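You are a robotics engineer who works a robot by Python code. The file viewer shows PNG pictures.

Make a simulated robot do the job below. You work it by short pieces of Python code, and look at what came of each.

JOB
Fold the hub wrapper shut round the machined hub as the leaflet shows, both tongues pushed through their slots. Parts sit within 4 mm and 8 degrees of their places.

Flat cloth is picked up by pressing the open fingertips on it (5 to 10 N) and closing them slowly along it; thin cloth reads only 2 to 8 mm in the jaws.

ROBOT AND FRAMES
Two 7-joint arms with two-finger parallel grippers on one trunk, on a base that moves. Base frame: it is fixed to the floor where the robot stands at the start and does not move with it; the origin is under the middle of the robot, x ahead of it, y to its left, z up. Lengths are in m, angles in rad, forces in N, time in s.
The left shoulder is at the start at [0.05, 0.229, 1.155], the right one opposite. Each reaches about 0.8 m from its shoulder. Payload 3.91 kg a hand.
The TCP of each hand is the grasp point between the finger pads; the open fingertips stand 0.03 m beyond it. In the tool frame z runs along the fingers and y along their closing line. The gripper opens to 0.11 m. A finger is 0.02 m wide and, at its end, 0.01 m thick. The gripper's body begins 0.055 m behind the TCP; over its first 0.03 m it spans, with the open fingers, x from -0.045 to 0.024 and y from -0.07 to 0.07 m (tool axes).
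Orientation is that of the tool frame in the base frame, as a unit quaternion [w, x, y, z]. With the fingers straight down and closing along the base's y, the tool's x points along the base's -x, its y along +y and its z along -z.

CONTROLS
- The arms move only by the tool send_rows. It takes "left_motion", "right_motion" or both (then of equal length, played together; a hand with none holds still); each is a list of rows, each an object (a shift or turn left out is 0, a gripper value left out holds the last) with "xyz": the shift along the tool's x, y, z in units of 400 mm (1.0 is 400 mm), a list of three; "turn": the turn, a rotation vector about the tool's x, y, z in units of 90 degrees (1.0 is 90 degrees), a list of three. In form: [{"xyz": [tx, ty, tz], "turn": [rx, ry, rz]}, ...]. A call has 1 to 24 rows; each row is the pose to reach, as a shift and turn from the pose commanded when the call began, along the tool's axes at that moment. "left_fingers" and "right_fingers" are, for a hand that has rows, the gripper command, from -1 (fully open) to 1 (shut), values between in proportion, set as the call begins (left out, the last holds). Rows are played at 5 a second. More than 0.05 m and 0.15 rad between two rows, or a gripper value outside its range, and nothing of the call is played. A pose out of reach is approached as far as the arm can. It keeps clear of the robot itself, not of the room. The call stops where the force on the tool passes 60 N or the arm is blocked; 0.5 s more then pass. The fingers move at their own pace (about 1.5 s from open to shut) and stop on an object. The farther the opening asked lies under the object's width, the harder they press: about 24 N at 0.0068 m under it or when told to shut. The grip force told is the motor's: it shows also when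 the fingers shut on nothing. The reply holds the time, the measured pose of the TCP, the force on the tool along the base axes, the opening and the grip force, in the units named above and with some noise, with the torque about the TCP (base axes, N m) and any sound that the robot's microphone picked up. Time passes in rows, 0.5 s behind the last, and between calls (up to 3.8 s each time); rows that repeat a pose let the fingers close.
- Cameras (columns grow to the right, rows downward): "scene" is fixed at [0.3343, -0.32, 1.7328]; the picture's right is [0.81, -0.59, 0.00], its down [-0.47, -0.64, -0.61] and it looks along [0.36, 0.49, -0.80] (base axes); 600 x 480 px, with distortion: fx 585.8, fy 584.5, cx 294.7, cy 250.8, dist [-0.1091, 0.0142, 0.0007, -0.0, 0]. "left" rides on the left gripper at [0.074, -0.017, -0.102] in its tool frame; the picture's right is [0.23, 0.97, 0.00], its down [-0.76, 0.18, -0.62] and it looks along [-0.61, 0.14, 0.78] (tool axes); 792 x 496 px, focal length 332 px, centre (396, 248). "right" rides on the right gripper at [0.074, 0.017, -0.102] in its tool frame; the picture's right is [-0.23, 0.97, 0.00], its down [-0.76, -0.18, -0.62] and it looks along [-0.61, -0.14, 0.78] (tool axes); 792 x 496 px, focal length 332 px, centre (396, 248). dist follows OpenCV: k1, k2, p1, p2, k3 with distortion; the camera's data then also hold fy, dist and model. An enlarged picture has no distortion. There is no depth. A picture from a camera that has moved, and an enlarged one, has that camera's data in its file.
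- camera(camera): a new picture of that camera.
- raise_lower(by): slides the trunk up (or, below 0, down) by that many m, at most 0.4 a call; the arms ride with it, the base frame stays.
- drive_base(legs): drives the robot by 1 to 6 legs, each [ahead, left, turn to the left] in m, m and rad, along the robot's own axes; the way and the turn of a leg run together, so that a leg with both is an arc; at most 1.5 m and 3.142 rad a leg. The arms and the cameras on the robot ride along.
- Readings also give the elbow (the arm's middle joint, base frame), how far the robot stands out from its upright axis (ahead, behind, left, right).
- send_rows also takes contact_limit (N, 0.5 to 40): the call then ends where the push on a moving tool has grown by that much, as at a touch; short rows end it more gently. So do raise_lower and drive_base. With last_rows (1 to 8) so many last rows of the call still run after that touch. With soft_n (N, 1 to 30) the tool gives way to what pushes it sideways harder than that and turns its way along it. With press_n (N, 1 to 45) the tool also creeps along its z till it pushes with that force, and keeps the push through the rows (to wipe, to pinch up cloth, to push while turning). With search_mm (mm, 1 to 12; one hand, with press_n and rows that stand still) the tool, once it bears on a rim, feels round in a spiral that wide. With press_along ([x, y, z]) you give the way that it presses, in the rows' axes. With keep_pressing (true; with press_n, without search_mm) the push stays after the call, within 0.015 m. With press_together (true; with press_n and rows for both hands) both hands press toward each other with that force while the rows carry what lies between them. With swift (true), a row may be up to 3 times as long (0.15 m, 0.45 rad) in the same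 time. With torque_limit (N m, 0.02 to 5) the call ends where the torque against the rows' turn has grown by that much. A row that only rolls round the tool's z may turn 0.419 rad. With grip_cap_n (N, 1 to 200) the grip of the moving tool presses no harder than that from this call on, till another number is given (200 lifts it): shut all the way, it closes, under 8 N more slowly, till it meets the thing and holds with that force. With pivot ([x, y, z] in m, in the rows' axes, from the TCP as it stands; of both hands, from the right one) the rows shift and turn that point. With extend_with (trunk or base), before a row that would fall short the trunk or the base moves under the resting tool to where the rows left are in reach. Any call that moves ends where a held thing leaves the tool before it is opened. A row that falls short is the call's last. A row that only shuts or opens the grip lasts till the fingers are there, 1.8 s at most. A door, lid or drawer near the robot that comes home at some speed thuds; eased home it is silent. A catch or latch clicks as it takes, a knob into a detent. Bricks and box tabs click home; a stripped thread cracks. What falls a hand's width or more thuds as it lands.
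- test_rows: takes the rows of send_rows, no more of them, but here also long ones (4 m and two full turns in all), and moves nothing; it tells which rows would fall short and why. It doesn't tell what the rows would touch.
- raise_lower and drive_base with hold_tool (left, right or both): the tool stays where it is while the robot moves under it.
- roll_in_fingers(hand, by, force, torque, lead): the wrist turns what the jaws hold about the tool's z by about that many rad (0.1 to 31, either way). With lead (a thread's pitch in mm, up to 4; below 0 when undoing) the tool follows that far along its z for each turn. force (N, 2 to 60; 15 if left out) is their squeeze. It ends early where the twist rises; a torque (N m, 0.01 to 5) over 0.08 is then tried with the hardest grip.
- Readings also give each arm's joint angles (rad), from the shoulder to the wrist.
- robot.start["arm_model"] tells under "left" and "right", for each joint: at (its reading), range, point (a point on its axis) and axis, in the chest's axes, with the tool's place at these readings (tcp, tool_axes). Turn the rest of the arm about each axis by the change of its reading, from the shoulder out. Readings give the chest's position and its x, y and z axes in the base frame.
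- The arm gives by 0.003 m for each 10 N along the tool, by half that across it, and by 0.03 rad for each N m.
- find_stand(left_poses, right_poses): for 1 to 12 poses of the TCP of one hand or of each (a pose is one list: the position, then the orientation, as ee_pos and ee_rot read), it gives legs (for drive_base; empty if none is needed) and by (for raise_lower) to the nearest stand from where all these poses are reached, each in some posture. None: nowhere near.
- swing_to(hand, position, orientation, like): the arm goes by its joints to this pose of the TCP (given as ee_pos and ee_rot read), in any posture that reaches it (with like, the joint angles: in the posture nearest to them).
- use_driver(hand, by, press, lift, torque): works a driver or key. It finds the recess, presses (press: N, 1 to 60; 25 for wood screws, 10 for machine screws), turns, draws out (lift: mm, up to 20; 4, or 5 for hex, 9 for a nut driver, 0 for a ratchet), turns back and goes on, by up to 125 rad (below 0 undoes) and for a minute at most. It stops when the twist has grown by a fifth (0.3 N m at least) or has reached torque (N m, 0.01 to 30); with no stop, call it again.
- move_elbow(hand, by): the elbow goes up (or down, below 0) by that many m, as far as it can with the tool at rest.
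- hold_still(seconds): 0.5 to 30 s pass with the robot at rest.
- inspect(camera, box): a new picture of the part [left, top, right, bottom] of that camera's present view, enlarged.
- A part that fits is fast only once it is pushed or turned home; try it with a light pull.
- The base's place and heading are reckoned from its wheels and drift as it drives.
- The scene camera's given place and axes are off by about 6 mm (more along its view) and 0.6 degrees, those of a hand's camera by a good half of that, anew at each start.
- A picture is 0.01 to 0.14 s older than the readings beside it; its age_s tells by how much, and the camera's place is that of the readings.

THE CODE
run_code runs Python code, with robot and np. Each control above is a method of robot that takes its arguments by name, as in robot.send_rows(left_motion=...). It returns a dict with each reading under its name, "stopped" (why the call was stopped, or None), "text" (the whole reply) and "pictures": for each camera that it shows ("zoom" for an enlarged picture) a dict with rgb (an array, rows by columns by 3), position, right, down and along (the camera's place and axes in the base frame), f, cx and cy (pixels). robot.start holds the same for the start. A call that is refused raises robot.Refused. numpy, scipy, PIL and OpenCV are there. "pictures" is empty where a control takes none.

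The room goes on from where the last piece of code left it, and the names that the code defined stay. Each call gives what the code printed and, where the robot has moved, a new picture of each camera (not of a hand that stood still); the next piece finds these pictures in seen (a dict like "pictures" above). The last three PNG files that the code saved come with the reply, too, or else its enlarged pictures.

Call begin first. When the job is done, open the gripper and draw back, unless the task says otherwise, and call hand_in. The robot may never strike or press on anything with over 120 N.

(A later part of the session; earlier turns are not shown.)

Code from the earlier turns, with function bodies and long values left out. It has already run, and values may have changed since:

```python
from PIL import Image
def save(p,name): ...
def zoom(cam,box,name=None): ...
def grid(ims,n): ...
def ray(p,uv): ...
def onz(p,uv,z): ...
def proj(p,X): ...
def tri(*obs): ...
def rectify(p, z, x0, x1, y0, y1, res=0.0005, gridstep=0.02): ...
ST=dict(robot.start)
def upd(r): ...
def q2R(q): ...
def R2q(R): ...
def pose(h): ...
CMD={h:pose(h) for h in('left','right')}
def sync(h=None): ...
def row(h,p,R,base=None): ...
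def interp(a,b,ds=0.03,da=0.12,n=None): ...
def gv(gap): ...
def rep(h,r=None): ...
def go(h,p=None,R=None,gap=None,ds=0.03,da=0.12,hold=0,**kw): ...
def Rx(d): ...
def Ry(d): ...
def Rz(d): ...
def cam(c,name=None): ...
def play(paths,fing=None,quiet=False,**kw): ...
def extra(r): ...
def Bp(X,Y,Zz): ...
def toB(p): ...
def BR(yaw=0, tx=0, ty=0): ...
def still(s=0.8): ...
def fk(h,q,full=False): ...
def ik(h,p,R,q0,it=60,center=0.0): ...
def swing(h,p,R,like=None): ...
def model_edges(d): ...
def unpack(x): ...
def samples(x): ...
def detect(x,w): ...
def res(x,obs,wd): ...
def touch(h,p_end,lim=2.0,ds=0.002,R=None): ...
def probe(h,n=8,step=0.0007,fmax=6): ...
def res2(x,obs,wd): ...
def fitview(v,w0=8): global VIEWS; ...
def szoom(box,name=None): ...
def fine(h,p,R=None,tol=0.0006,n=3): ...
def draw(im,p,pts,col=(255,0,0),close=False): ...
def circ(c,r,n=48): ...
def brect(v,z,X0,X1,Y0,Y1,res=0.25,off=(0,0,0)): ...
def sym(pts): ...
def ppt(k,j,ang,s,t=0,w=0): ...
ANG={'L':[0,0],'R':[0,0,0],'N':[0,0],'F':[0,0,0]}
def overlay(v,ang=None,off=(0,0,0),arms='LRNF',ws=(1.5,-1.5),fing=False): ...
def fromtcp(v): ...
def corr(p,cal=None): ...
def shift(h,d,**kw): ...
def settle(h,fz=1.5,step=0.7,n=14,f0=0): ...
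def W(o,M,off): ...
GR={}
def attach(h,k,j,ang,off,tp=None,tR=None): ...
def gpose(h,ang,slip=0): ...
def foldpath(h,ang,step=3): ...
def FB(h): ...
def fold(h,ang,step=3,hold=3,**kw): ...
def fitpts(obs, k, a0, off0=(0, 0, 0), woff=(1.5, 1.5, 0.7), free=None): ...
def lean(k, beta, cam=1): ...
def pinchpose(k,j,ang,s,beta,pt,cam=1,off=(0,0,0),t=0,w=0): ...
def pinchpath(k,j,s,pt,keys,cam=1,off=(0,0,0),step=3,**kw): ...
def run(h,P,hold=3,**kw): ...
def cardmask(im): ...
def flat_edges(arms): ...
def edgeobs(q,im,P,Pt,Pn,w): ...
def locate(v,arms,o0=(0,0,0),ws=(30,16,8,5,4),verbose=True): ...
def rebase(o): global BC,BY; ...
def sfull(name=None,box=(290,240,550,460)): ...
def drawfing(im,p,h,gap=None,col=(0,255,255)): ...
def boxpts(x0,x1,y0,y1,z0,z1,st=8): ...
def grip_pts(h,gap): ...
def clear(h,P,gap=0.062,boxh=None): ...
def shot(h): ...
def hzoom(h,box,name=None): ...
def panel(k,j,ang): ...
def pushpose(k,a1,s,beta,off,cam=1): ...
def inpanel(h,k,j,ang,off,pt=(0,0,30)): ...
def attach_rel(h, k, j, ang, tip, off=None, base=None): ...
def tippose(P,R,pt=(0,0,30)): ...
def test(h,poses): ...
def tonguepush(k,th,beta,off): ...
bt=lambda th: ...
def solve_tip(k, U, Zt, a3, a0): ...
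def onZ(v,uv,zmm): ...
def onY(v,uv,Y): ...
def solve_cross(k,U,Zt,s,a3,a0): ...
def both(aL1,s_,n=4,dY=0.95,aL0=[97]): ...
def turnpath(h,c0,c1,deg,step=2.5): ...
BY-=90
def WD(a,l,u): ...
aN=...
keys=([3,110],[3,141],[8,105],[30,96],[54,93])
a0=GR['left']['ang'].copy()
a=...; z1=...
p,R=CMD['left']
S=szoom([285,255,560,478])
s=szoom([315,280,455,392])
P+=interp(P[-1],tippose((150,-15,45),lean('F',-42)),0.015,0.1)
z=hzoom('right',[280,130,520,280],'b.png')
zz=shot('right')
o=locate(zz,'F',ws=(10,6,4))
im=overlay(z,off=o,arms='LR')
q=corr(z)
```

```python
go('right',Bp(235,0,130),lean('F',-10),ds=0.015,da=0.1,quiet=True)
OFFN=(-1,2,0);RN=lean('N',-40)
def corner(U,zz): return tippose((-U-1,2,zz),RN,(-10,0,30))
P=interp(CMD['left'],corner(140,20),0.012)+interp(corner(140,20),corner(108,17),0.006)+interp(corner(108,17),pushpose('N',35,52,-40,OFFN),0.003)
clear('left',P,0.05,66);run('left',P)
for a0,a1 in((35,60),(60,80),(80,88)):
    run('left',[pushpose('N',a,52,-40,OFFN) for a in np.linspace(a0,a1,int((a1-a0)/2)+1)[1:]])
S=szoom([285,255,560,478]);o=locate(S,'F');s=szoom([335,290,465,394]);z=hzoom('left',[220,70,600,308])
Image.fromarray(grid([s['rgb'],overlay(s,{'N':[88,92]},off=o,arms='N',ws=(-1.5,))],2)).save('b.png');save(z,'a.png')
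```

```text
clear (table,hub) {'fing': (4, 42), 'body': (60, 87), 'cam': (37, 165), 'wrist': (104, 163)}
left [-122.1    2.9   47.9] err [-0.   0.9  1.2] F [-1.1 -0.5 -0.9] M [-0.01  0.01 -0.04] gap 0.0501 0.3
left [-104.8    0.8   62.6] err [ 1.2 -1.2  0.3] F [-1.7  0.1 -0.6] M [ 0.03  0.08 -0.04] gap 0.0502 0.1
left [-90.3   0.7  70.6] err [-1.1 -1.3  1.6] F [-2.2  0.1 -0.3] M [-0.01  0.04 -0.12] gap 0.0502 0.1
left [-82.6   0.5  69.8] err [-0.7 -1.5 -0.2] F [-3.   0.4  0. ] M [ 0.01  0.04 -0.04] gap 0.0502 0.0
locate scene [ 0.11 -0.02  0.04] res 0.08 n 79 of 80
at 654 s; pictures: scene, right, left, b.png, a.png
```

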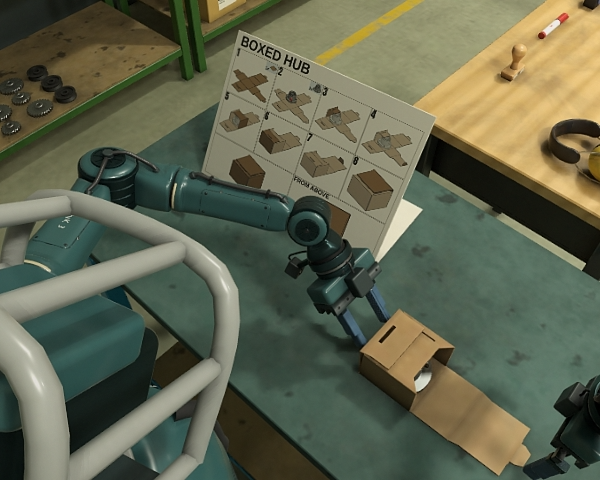

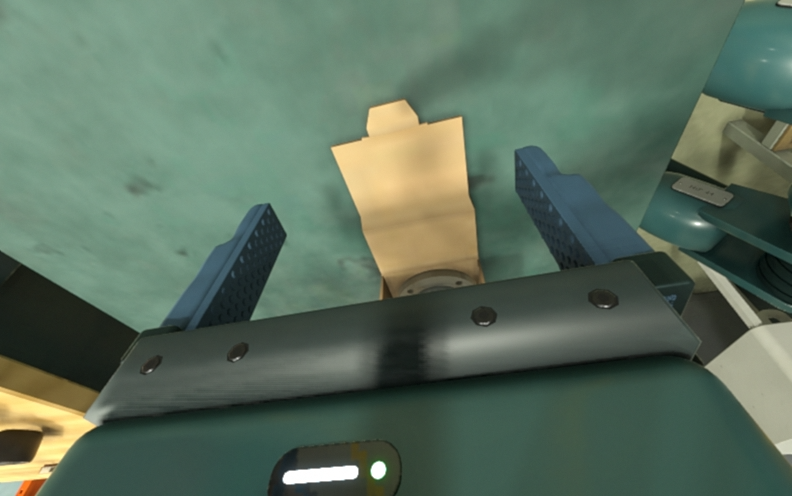

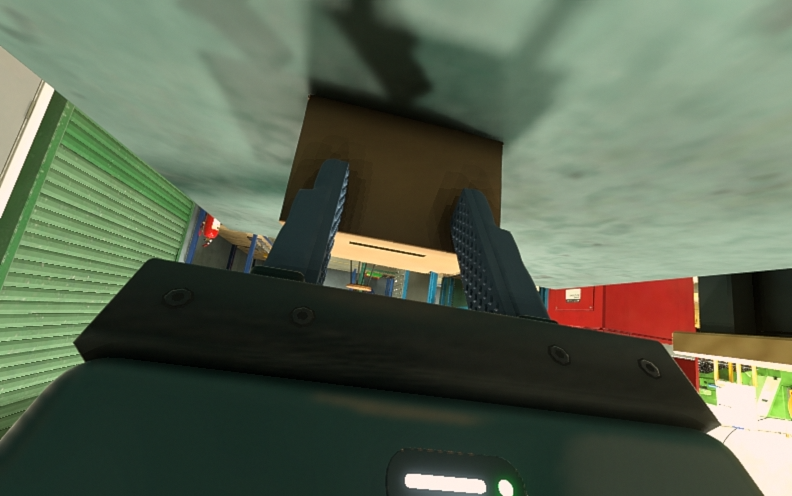

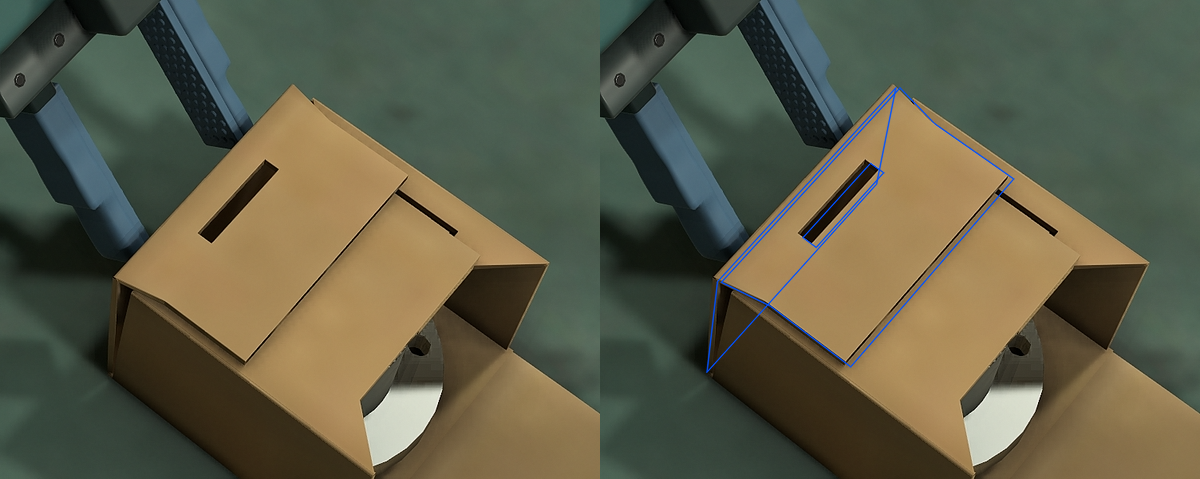

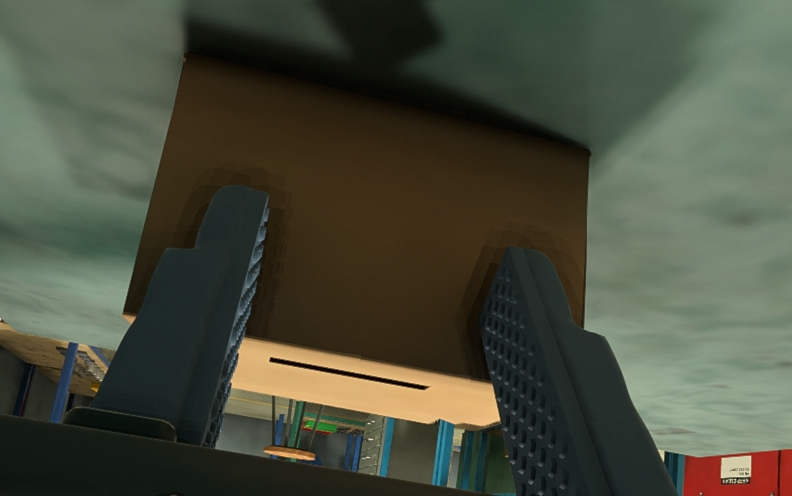

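```python
run('left',[pushpose('N',a,52,-40,OFFN) for a in (89,90,91,92,93)],hold=5)
s1=szoom([335,290,465,394]);S=szoom([285,255,560,478]);o=locate(S,'F');rebase(o)
run('left',[pushpose('N',a,52,-40,OFFN) for a in np.arange(88,35,-4)])
s=szoom([325,280,465,392])
Image.fromarray(grid([overlay(s1,{'N':[90,90]},arms='N',ws=(-1.5,)),overlay(s,{'N':[56,90]},arms='N',ws=(-1.5,))],2)).save('b.png')
g=pinchpose('F',2,[0,0,0],12,0,(0,0,44),off=(-1.5,1,0))
run('right',interp(CMD['right'],(g[0]+[0,0,0.04],g[1]),0.015,0.1)+interp((g[0]+[0,0,0.04],g[1]),g,0.008),fing={'right':gv(0.055)})
z=hzoom('right',[240,70,580,283]);o=locate(z,'F',(1.5,1,0),ws=(16,8,5,4));print(inpanel('right','F',2,[0,0,0],o))
Image.fromarray(overlay(z,off=o,arms='F',ws=(1.5,),fing=True)).save('a.png')
```

```text
left [-78.    0.2  70.7] err [-0.5 -1.8  0.6] F [-2.9 -0.4 -0.4] M [ 0.    0.05 -0.05] gap 0.0502 0.1
locate scene [ 0.78 -0.09  0.3 ] res 0.08 n 79 of 80
box at [ 0.7261 -0.0799  0.86  ] -77.3
left [-122.1    0.6   47.8] err [-0.5 -1.4  0.4] F [-0.1  0.4  0.1] M [-0.   -0.01  0.  ] gap 0.0502 0.0
right [221.6  -1.9  44.5] err [ 2.3 -2.9 -1. ] F [ 0.5 -0.4  0. ] M [-0.02  0.    0.  ] gap 0.0549 0.1
locate right [ 1.47 -0.25 -0.28] res 0.04 n 7 of 80
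[11.3 -0.5 13. ]
at 662 s; pictures: scene, right, left, b.png, a.png
```

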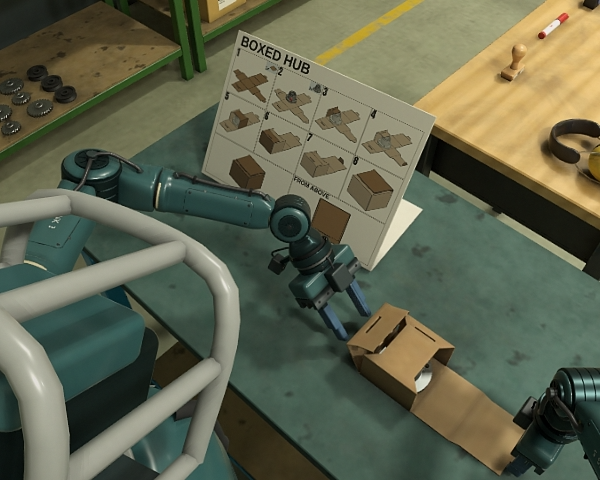

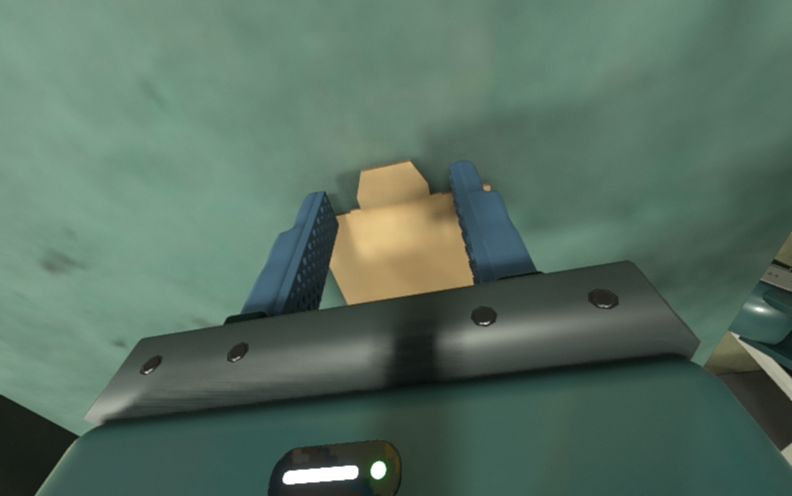

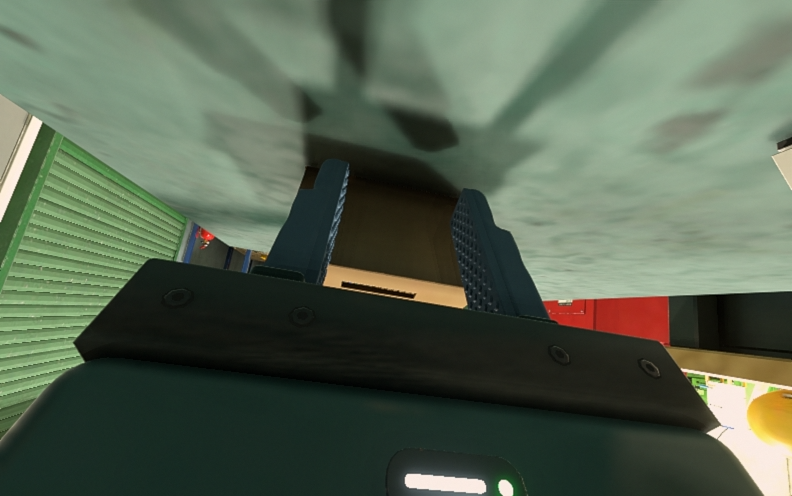

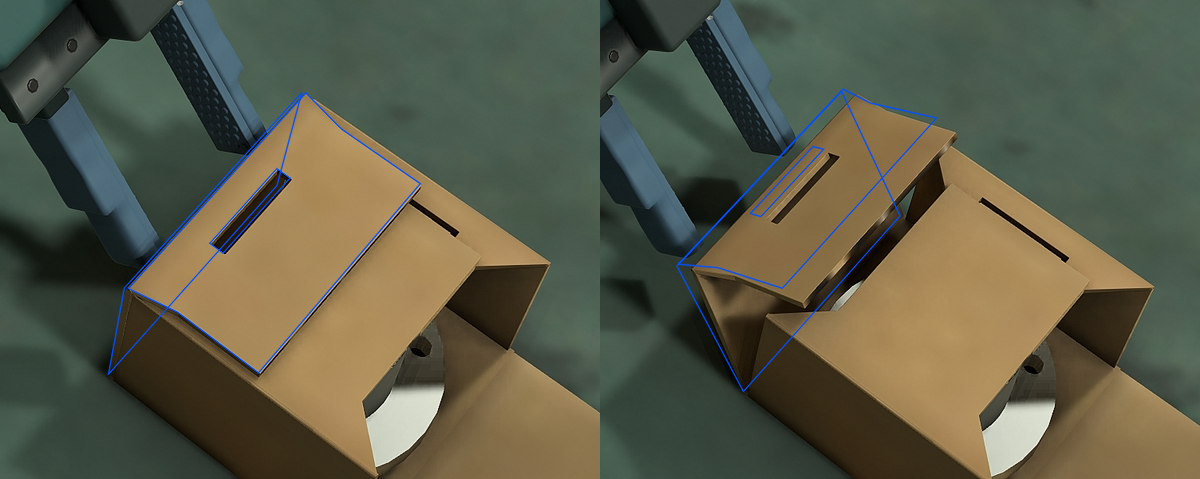

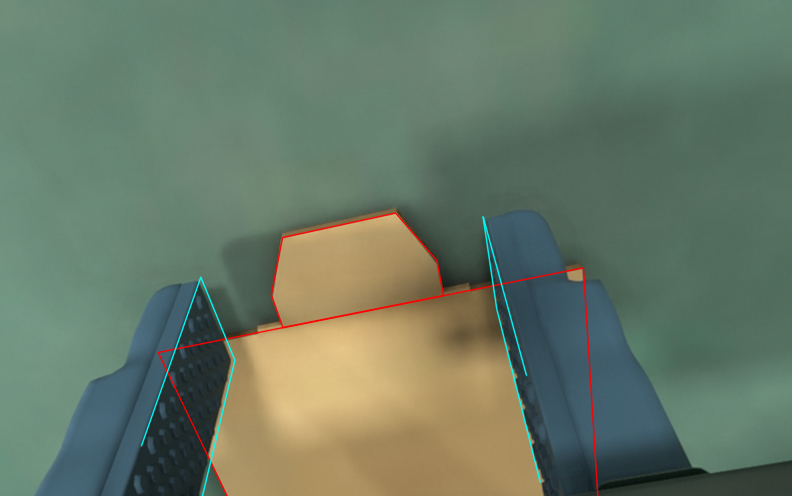

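```python
ANG['N']=[62,94]
shift('right',[1.3,0.5,-11],ds=0.004,hold=2,quiet=True);settle('right',1.0)
z=hzoom('right',[240,70,580,283]);o=locate(z,'F',o,ws=(16,8,5,4));tip=inpanel('right','F',2,[0,0,0],o);print(tip)
z0=z;go('right',gap=0.0,hold=8,grip_cap_n=20)
if 0.03<ST['right_finger_gap']<0.04:
    attach_rel('right','F',2,[0,0,0],[12.6,0,-1.5])
    P=foldpath('right',[0,1.5,52]);clear('right',P,0.036,66)
    for a in([0,1.5,8],[0,1.5,30],[0,1.5,44]):
        r=fold('right',a,2.5)
        if r.get('short'): break
    else:
        a=[0,1.5,52];fold('right',a,2,contact_limit=8)
z=hzoom('right',[240,70,580,283]);Image.fromarray(grid([overlay(z0,off=o,arms='F',ws=(1.5,),fing=True),overlay(z,{'F':a},off=o,arms='F',ws=(1.5,),fing=True)],1)).save('a.png')
```

```text
settle 6 [222.7375   0.7598  30.4   ] [0.5, -0.8, 3.1]
locate right [ 1.85 -0.29 -0.08] res 0.11 n 6 of 80
[12.1  1.4 -1.1]
right t 670.7 p [ 0.7759 -0.2972  0.8904] err mm [-0.2 -2.4  0.8] deg [ 0.   0.  -0.2] F [0.2, -0.3, 2.0] M [-0.01, 0.02, 0.0] gap 0.0349 grip 18.6 stop None
TCP in panel [12.6  0.  28.5]
off [-0.8  1.5 -0.4]
clear (table,hub) {'fing': (0, 89), 'body': (27, 2), 'cam': (121, 105), 'wrist': (71, 7)}
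right [0, 1.5, 8] err [ 3.3 -0.6 -0.1] F [2.  1.  0.7] M [ 0.05 -0.03 -0.03] gap 0.0349 18.5
right [0, 1.5, 30] err [ 3.5 -1.3  0. ] F [0.1 0.6 0.8] M [-0.08  0.03  0.  ] gap 0.0349 18.6
right [0, 1.5, 44] err [ 4.9 -2.5  0.8] F [1.2 1.4 0.5] M [-0.02  0.03  0.  ] gap 0.0349 18.7
right [0, 1.5, 52] err [ 4.3 -1.   0.5] F [ 0.2 -0.5  0.9] M [-0.03 -0.02  0.04] gap 0.0349 18.6
at 678 s; pictures: scene, right, a.png
```

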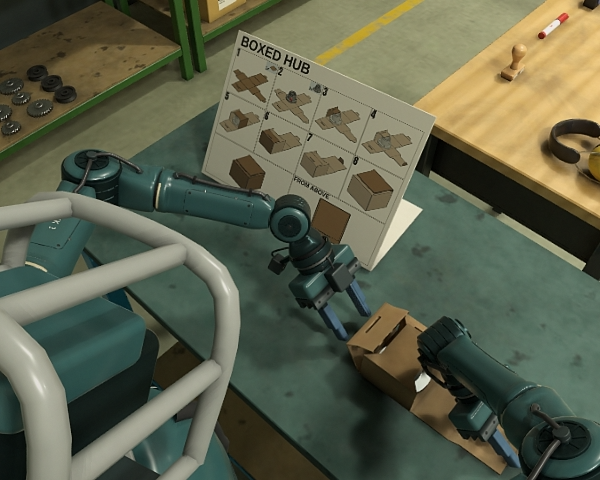

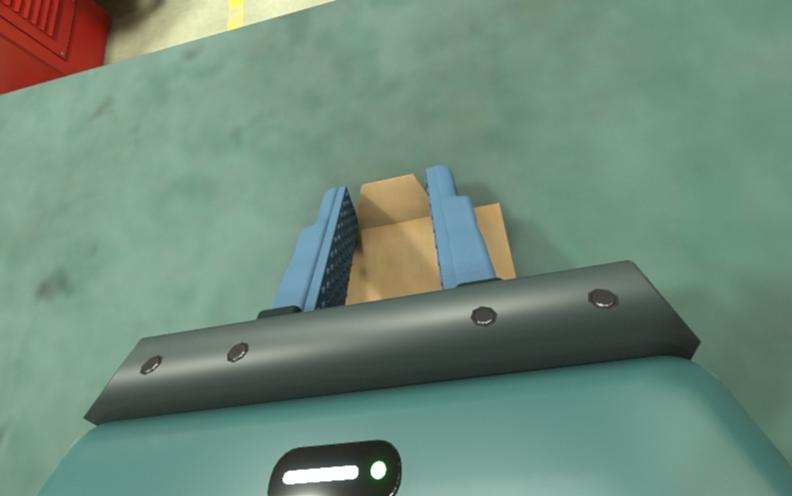

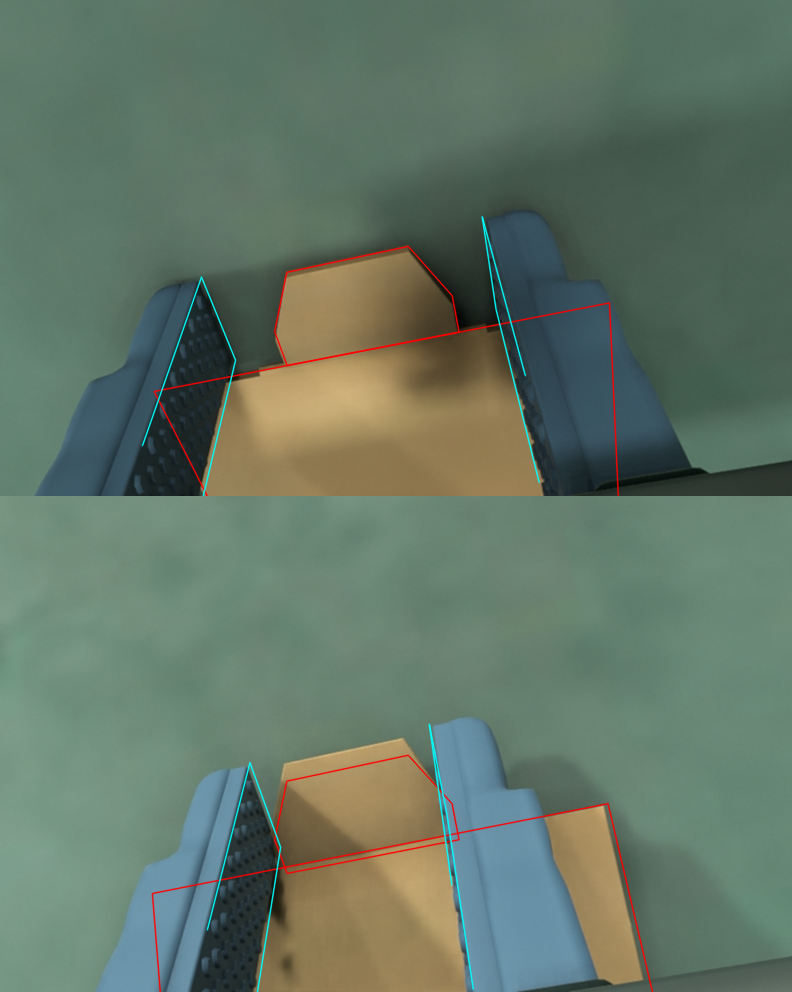

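```python
go('right',gap=0.06,hold=5)
a=pinchpose('F',2,[0,0,0],12,42,(0,0,30),w=25,off=(-1,1,0));b=pinchpose('F',2,[0,0,0],45,-20,(0,0,30),w=25,off=(-1,1,0))
P=interp(CMD['right'],a,0.008,0.1)+interp(a,b,0.012,0.1);run('right',P)
z=hzoom('right',[280,150,520,300]);S=szoom([285,255,560,478]);o=locate(S,'F');s=szoom([480,415,560,479])
Image.fromarray(overlay(z,{'F':[0,0,20]},off=(2,0,0),arms='F',fing=True)).save('a.png');Image.fromarray(grid([s['rgb'],overlay(s,{'F':[0,1,20]},off=o,arms='F')],2)).save('b.png')
```

```text
right t 680.0 p [ 0.7699 -0.2719  0.8914] err mm [ 0.  -4.5  0.5] deg [ 0.1  0.1 -0.4] F [0.1, 0.6, 0.8] M [-0.03, 0.02, -0.01] gap 0.0599 grip 0.0 stop None
right [267.3  -0.9  55. ] err [ 4.2 -1.9  0.3] F [ 0.1 -0.   0.2] M [-0.05  0.   -0.03] gap 0.0599 0.0
locate scene [-0.19 -0.49  0.55] res 0.13 n 71 of 80
at 684 s; pictures: scene, right, a.png, b.png
```

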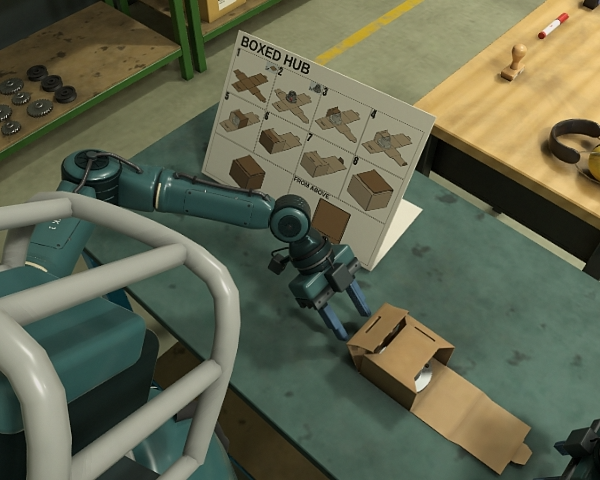

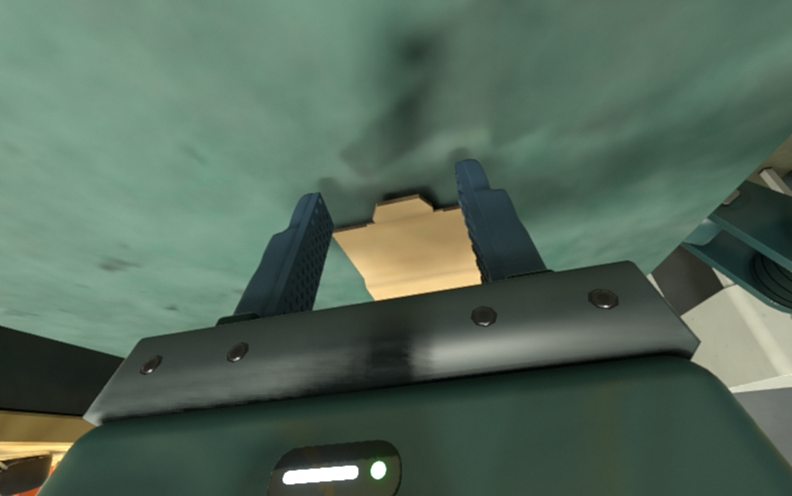

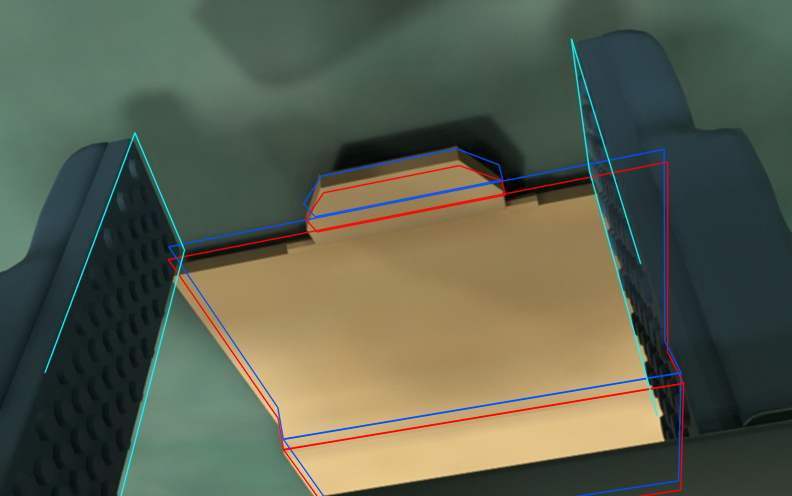

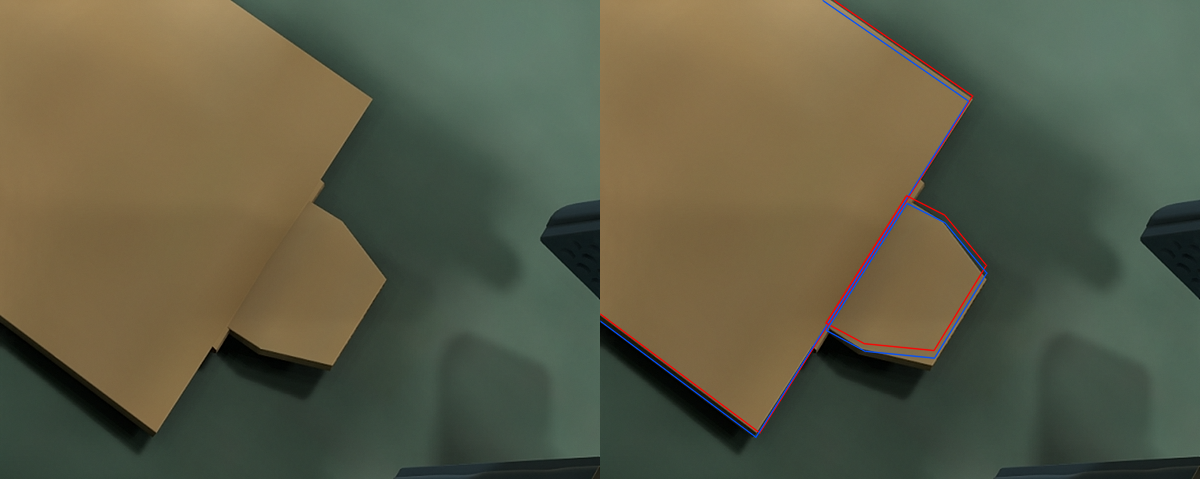

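```python
rebase(o)
g=pinchpose('F',2,[0,0,0],12,0,(0,0,40),off=(-1.3,1,0))
run('right',interp(CMD['right'],(g[0]+[0,0,0.01],g[1]),0.008,0.08)+interp((g[0]+[0,0,0.01],g[1]),g,0.005),fing={'right':gv(0.052)})
z=hzoom('right',[290,130,510,268]);Image.fromarray(overlay(z,{'F':[0,1.2,11]},off=(2,0,0),arms='F',ws=(1.5,),fing=True)).save('a.png');save(z,'b.png');print(toB(z['tp']))
```

```text
box at [ 0.7256 -0.0798  0.86  ] -76.75
right [221.2   0.2  41.4] err [ 1.7 -0.8 -0.1] F [ 0.  -0.3  0.8] M [0.   0.02 0.01] gap 0.0519 0.1
[221.2421   0.2293  41.4   ]
at 686 s; pictures: scene, right, a.png, b.png
```

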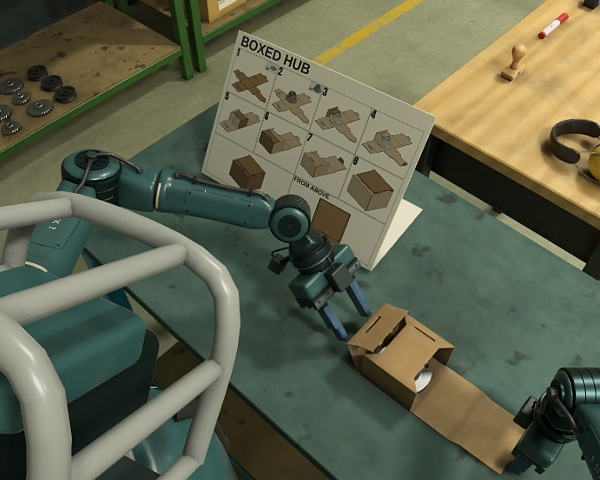

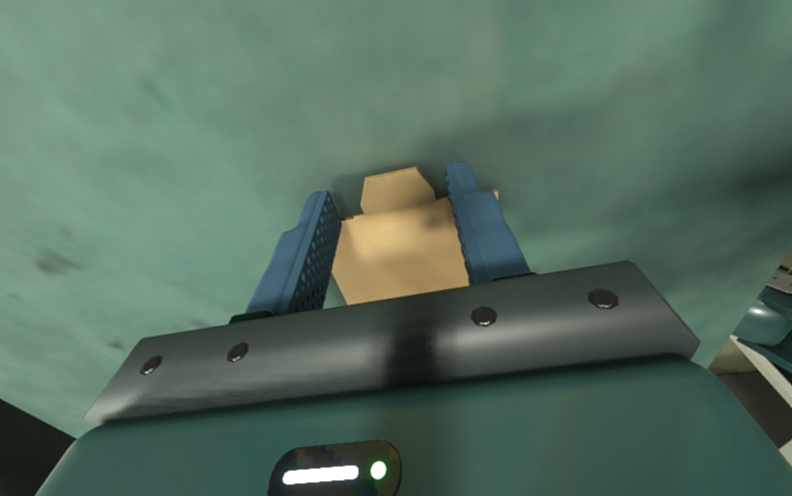

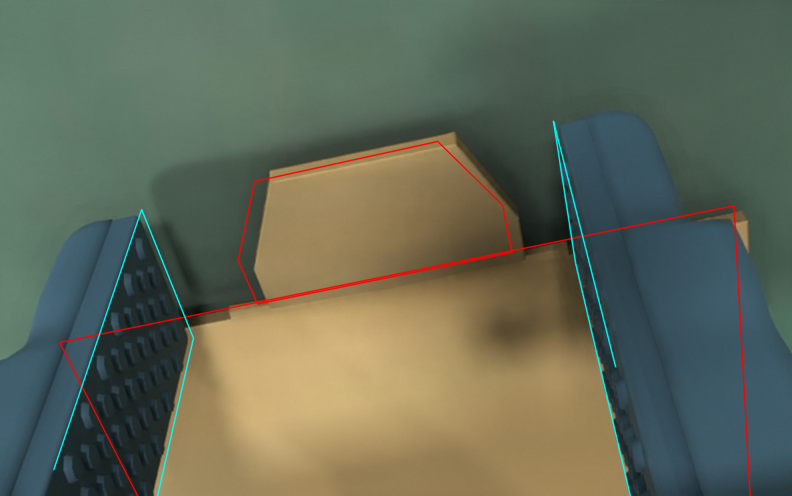

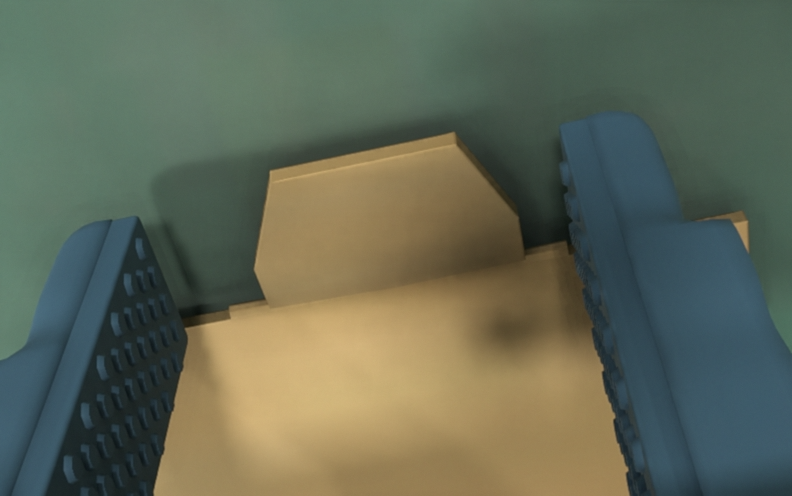

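```python
a,o=fitpts([(z,(2,20.6,11.7,1.5),(272,183)),(z,(2,20.6,-11.7,1.5),(455,145)),(z,(2,0,17.9,1.5),(269,306)),(z,(2,0,-17.9,1.5),(524,259)),(z,(1,88.1,-47.3,1.5),(748,221)),(z,(2,8.5,17.9,1.5),(255,268))],'F',[0,1.5,11],(2,-1,0),woff=(2,2,.3),free=[.1,1,10])
tip=inpanel('right','F',2,[0,0,0],o);print(tip)
shift('right',[12-tip[0],-tip[1],-8],ds=0.003,hold=2,quiet=True);settle('right',1.5)
z0=hzoom('right',[290,130,510,268]);print(inpanel('right','F',2,[0,0,0],o))
go('right',gap=0.0,hold=8,grip_cap_n=200)
z=hzoom('right',[290,130,510,268]);Image.fromarray(grid([overlay(z0,{'F':a},off=o,arms='F',ws=(1.5,),fing=True),z['rgb']],1)).save('a.png')
```

```text
ang [-0.   1.3  8.4] off [ 0.5  0.4 -0.6] res px [-0.3  0.3 -0.6  0.3  2.4  3.2  2.2  1.2 -0.3 -4.8 -1.8 -4.1]
[11.8  2.   9.9]
settle 4 [221.5737  -2.7254  30.5   ] [0.3, 0.4, 2.0]
[12.1 -0.8 -1. ]
right t 693.0 p [ 0.7733 -0.296   0.8905] err mm [-1.7 -2.1  0.5] deg [ 0.   0.  -0.2] F [-1.5, -2.1, 3.5] M [-0.09, -0.06, 0.01] gap 0.0346 grip 24.1 stop None
at 693 s; pictures: scene, right, a.png
```

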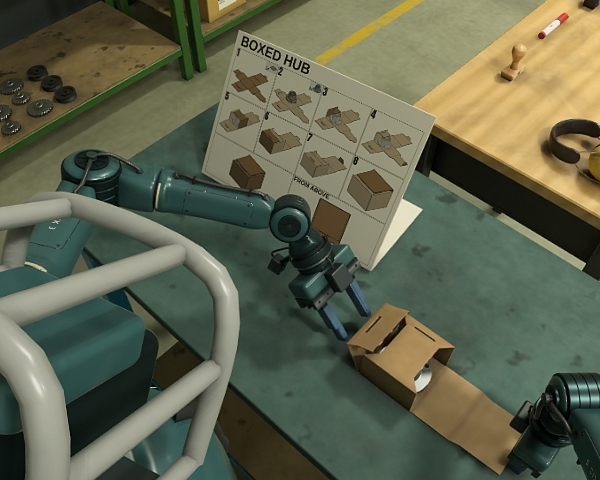

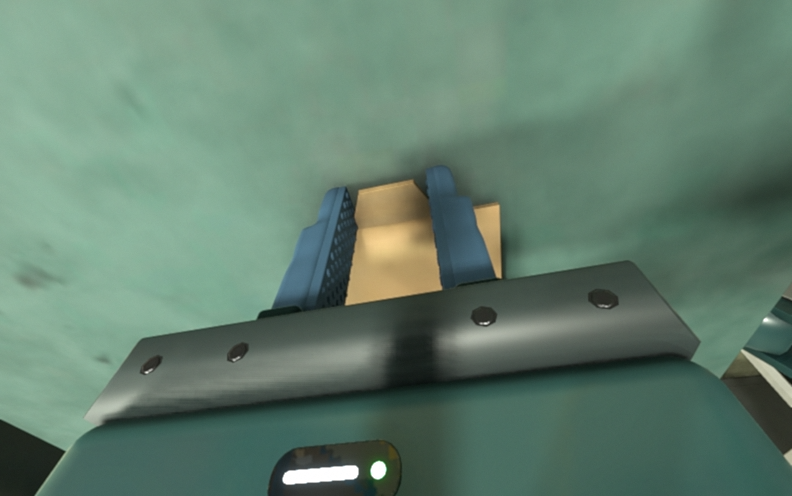

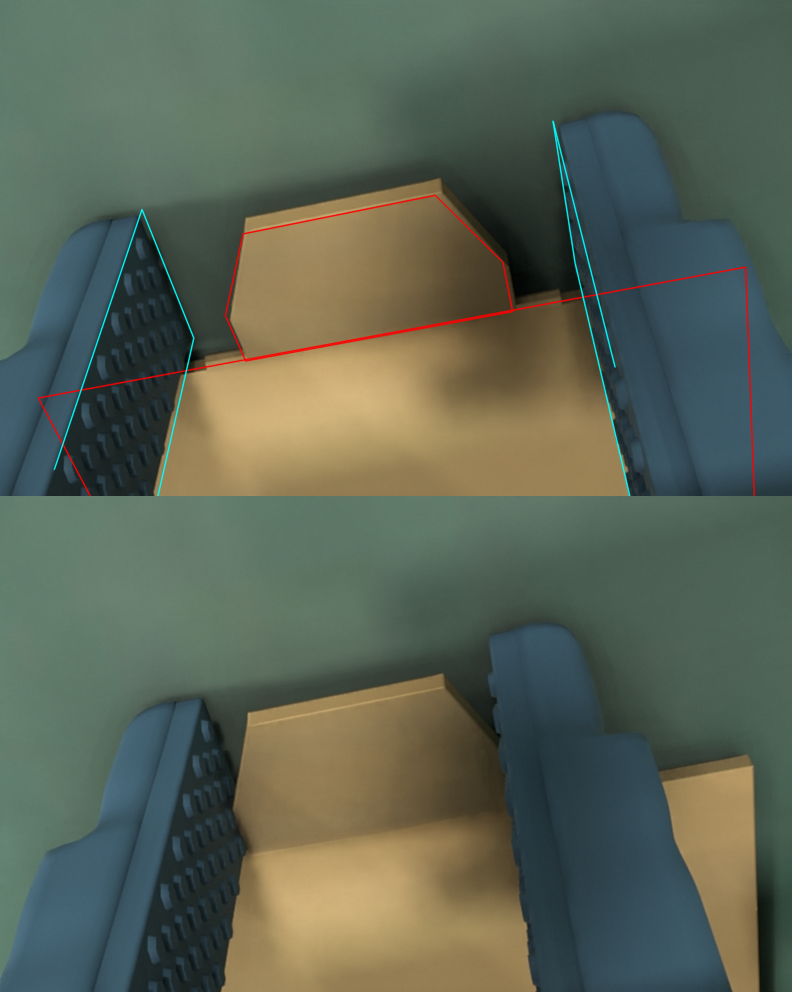

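```python
attach_rel('right','F',2,[0,1.3,9],[11.2,0,-5.5],off=(0,0,0))
P=foldpath('right',[0,2,61]);clear('right',P,0.036,66);ims=[]
for a,kw in(([0,2,15],{}),([0,2,35],{}),([0,2,50],{}),([0,2,61],dict(contact_limit=8))):
    r=fold('right',a,2.5,**kw);ims.append(hzoom('right',[330,150,470,238])['rgb'][::2,::2])
    if r.get('short'): break
Image.fromarray(grid(ims,2)).save('a.png')
go('right',gap=0.06,hold=5)
a=pinchpose('F',2,[0,0,0],12,42,(0,0,30),w=25,off=(-1,0,0));b=pinchpose('F',2,[0,0,0],45,-20,(0,0,30),w=25,off=(-1,0,0))
P=interp(CMD['right'],a,0.008,0.1)+interp(a,b,0.012,0.1);run('right',P)
S=szoom([285,255,560,478]);o=locate(S,'F');s=szoom([480,415,560,479])
Image.fromarray(grid([s['rgb'],overlay(s,{'F':[0,1,28]},off=o,arms='F')],2)).save('b.png')
```

```text
TCP in panel [16.5641 -0.     24.0166]
off [-1.1 -1.  -0.1]
clear (table,hub) {'fing': (0, 91), 'body': (28, 4), 'cam': (121, 107), 'wrist': (72, 9)}
right [0, 2, 15] err [ 1.2 -1.1  0.3] F [-2.9 -1.3 -0.7] M [0.08 0.01 0.09] gap 0.0346 23.6
right [0, 2, 35] err [ 4.  -1.9  0.7] F [0.  0.2 0.3] M [-0.1   0.07  0.  ] gap 0.0346 23.6
right [0, 2, 50] err [ 2.9 -1.4  0.6] F [ 0.1 -0.3  0.3] M [-0.12  0.06 -0.01] gap 0.0346 24.3
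right [0, 2, 61] err [ 3.1 -1.8 -0.3] F [ 1.2 -2.   0.4] M [-0.13  0.01  0.05] gap 0.0346 23.8
right t 702.1 p [ 0.768  -0.2721  0.8899] err mm [-1.  -3.4 -0.3] deg [ 0.   0.4 -0.3] F [-0.2, -1.0, -0.2] M [0.05, -0.02, 0.01] gap 0.0595 grip 0.1 stop None
right [265.6  -1.2  54. ] err [ 2.5 -1.2 -0.7] F [ 0.1  0.2 -0.1] M [-0.01  0.   -0.02] gap 0.0595 0.1
locate scene [-0.48  0.01 -0.41] res 0.14 n 69 of 80
at 706 s; pictures: scene, right, a.png, b.png
```

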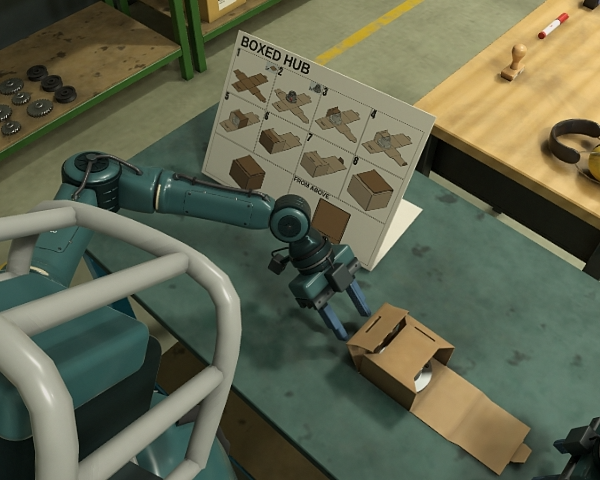

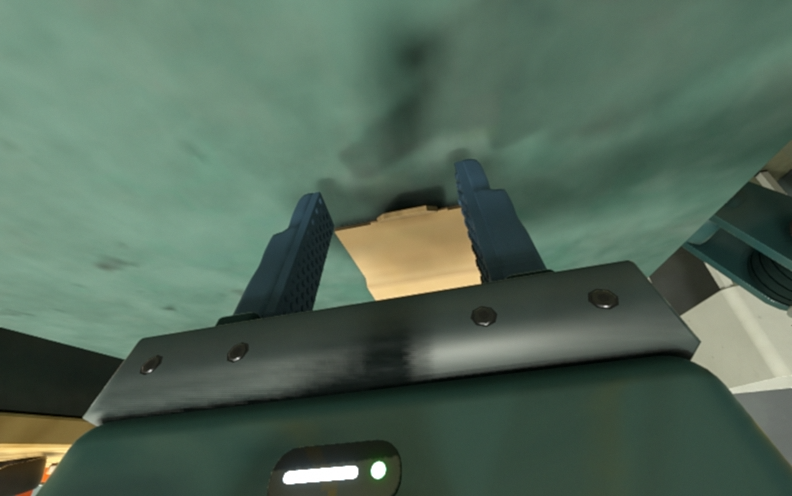

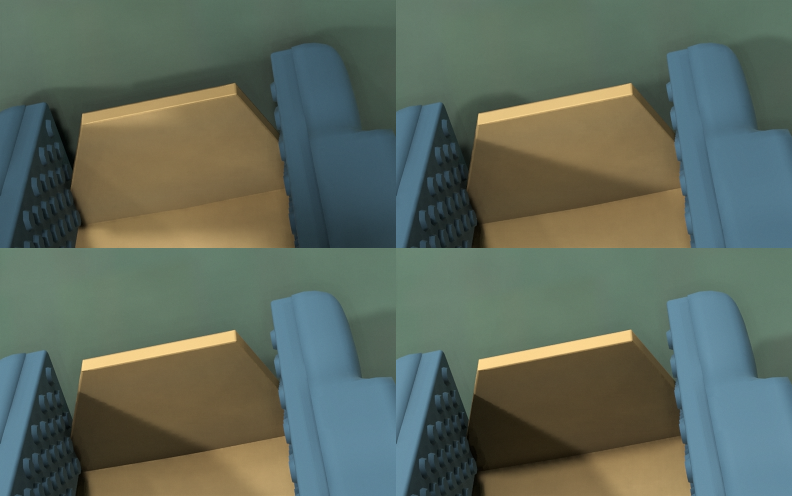

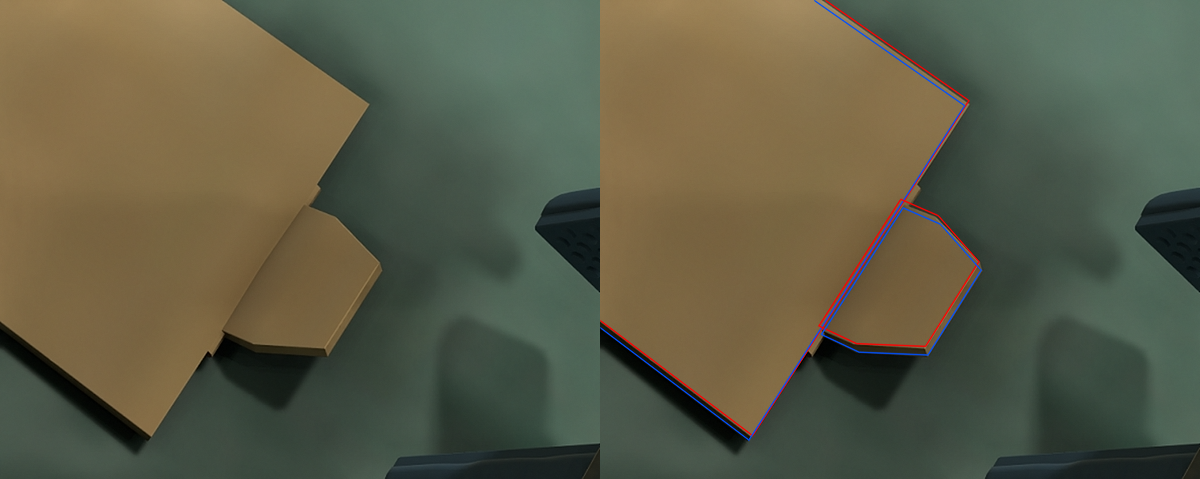

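```python
rebase(o)
RL=lean('N',-15)
g=tippose((140,1,13),RL);up=tippose((140,1,125),RL);u0=tippose((-90,-15,150),RL)
p,R=CMD['left'];P=interp(CMD['left'],(p+Rz(BY)@np.array([-0.03,0,0.03]),R),0.012)
P+=interp(P[-1],u0,0.02,0.1)+interp(u0,up,0.025)+interp(up,g,0.012);clear('left',P[8:],0.02,70)
if test('left',P):
    r=run('left',P,fing={'left':gv(0.03)});print(ST['left_joint angles'])
    if not r.get('short'):
        shift('left',[0,0,-4],ds=0.002,quiet=True);settle('left',6,step=1.0)
S=szoom([285,255,560,478]);s=szoom([480,415,560,479]);o=locate(s,'F',ws=(12,8,5));Image.fromarray(overlay(s,{'F':[0,0,28]},arms='F')).save('b.png')
```

```text
box at [ 0.7255 -0.0793  0.86  ] -77.16
clear (table,hub) {'fing': (10, 59), 'body': (89, 46), 'cam': (101, 31), 'wrist': (157, 87)}
test(15 rows): every row is in reach
left [131.4   0.8  41.8] err [-0.8 -0.2 -0.2] F [ 0.2 -0.6  0.4] M [ 0.02 -0.02  0.02] gap 0.0296 0.1
[1.475, -0.241, -1.749, 0.878, 1.707, -1.148, -0.421]
settle 6 [131.3671   0.0343  34.6   ] [-0.6, 1.1, 7.8]
locate scene [ 0.27  0.4  -0.35] res 0.03 n 15 of 80
at 718 s; pictures: scene, left, b.png
```

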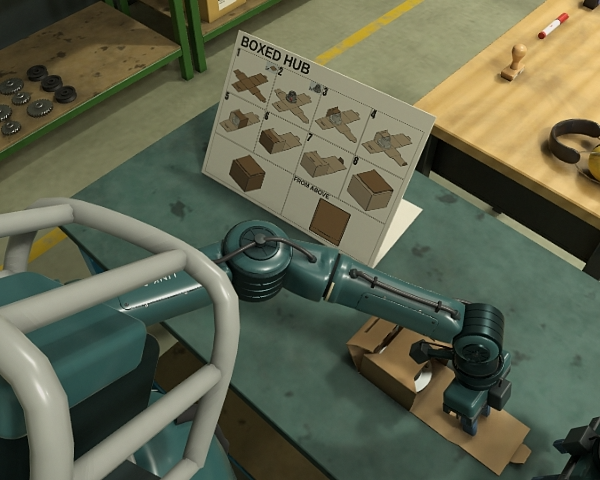

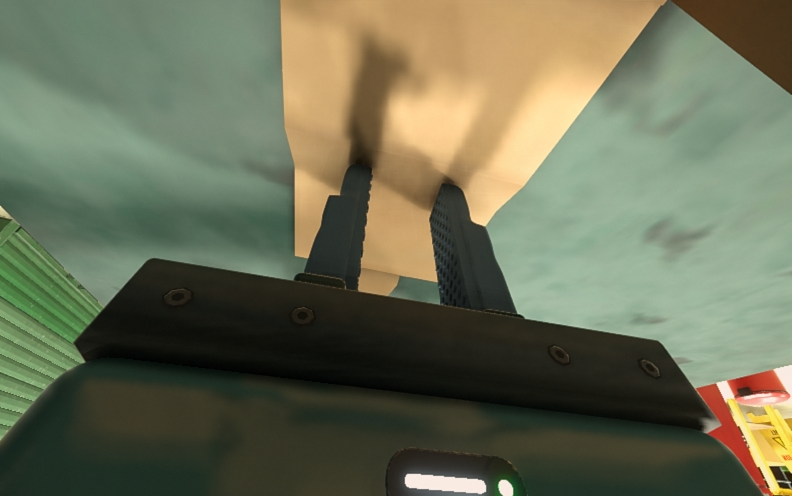

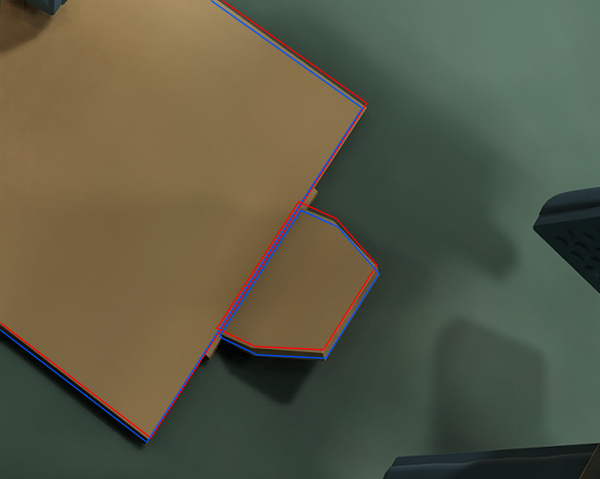

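```python
OFFF=(-0.8,0,0);ims=[]
g=tonguepush('F',28,-14,OFFF);g=(g[0]+Rz(BY)@np.array([0.008,0,0.0]),g[1])
run('right',interp(CMD['right'],(g[0]+[0,0,0.012],g[1]),0.01,0.08),fing={'right':gv(0.003)},grip_cap_n=200,hold=4)
run('right',interp(CMD['right'],g,0.004));ims.append(szoom([480,415,560,479])['rgb'])
run('right',interp(CMD['right'],tonguepush('F',28,-14,OFFF),0.003),hold=1)
for a0,a1 in((28,55),(55,90),(90,128)):
    r=run('right',[tonguepush('F',t,bt(t),OFFF) for t in np.linspace(a0,a1,12)[1:]]);print(FB('left')[0].round(1))
    s=szoom([480,415,560,479]);ims.append(overlay(s,{'F':[0,0,a1]},arms='F',ws=(1.5,)))
    if r.get('short') or np.linalg.norm(ST['right_force'])>8: break
shift('right',[30,0,6],ds=0.005,hold=2);s=szoom([480,415,560,479]);ims+=[s['rgb'],overlay(s,{'F':[0,0,90]},arms='F')]
Image.fromarray(grid(ims,2)).save('a.png')
```

```text
right [252.9  -1.1  45.1] err [ 2.  -1.1  0.4] F [ 1.  -0.2  0.8] M [-0.01 -0.01  0.03] gap 0.0025 0.1
right [253.5  -1.8  32.9] err [ 2.6 -1.8  0.2] F [ 0.2  0.2 -0.5] M [0.   0.01 0.01] gap 0.0025 0.2
right [245.3  -1.8  31.4] err [ 2.4 -1.8 -1.3] F [ 0.3 -0.3  0. ] M [-0.01  0.01 -0.01] gap 0.0025 0.1
right [241.8  -2.4  37.4] err [ 1.3 -2.4 -0. ] F [2.  1.2 1.3] M [-0.01 -0.04 -0.05] gap 0.0025 0.0
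[-0.2  0.3  7.1]
right [237.7  -2.5  38.4] err [ 4.5 -2.5 -0.7] F [ 3.  -0.5  0.1] M [ 0.   -0.13  0.04] gap 0.0025 0.0
[-1.8 -1.2  8.5]
right [230.4  -1.7  38. ] err [ 8.5 -1.7  0.7] F [12.   1.3  0.5] M [ 0.   -0.22 -0.06] gap 0.0025 0.0
[-5.5 -2.9 11.4]
right t 733.3 p [ 0.7807 -0.3281  0.9022] err mm [-0.7 -3.2 -1.1] deg [ 0.2  0.1 -0. ] F [0.6, -0.2, 1.2] M [-0.01, 0.02, -0.02] gap 0.0025 grip 0.1 stop None
at 733 s; pictures: scene, right, a.png
```

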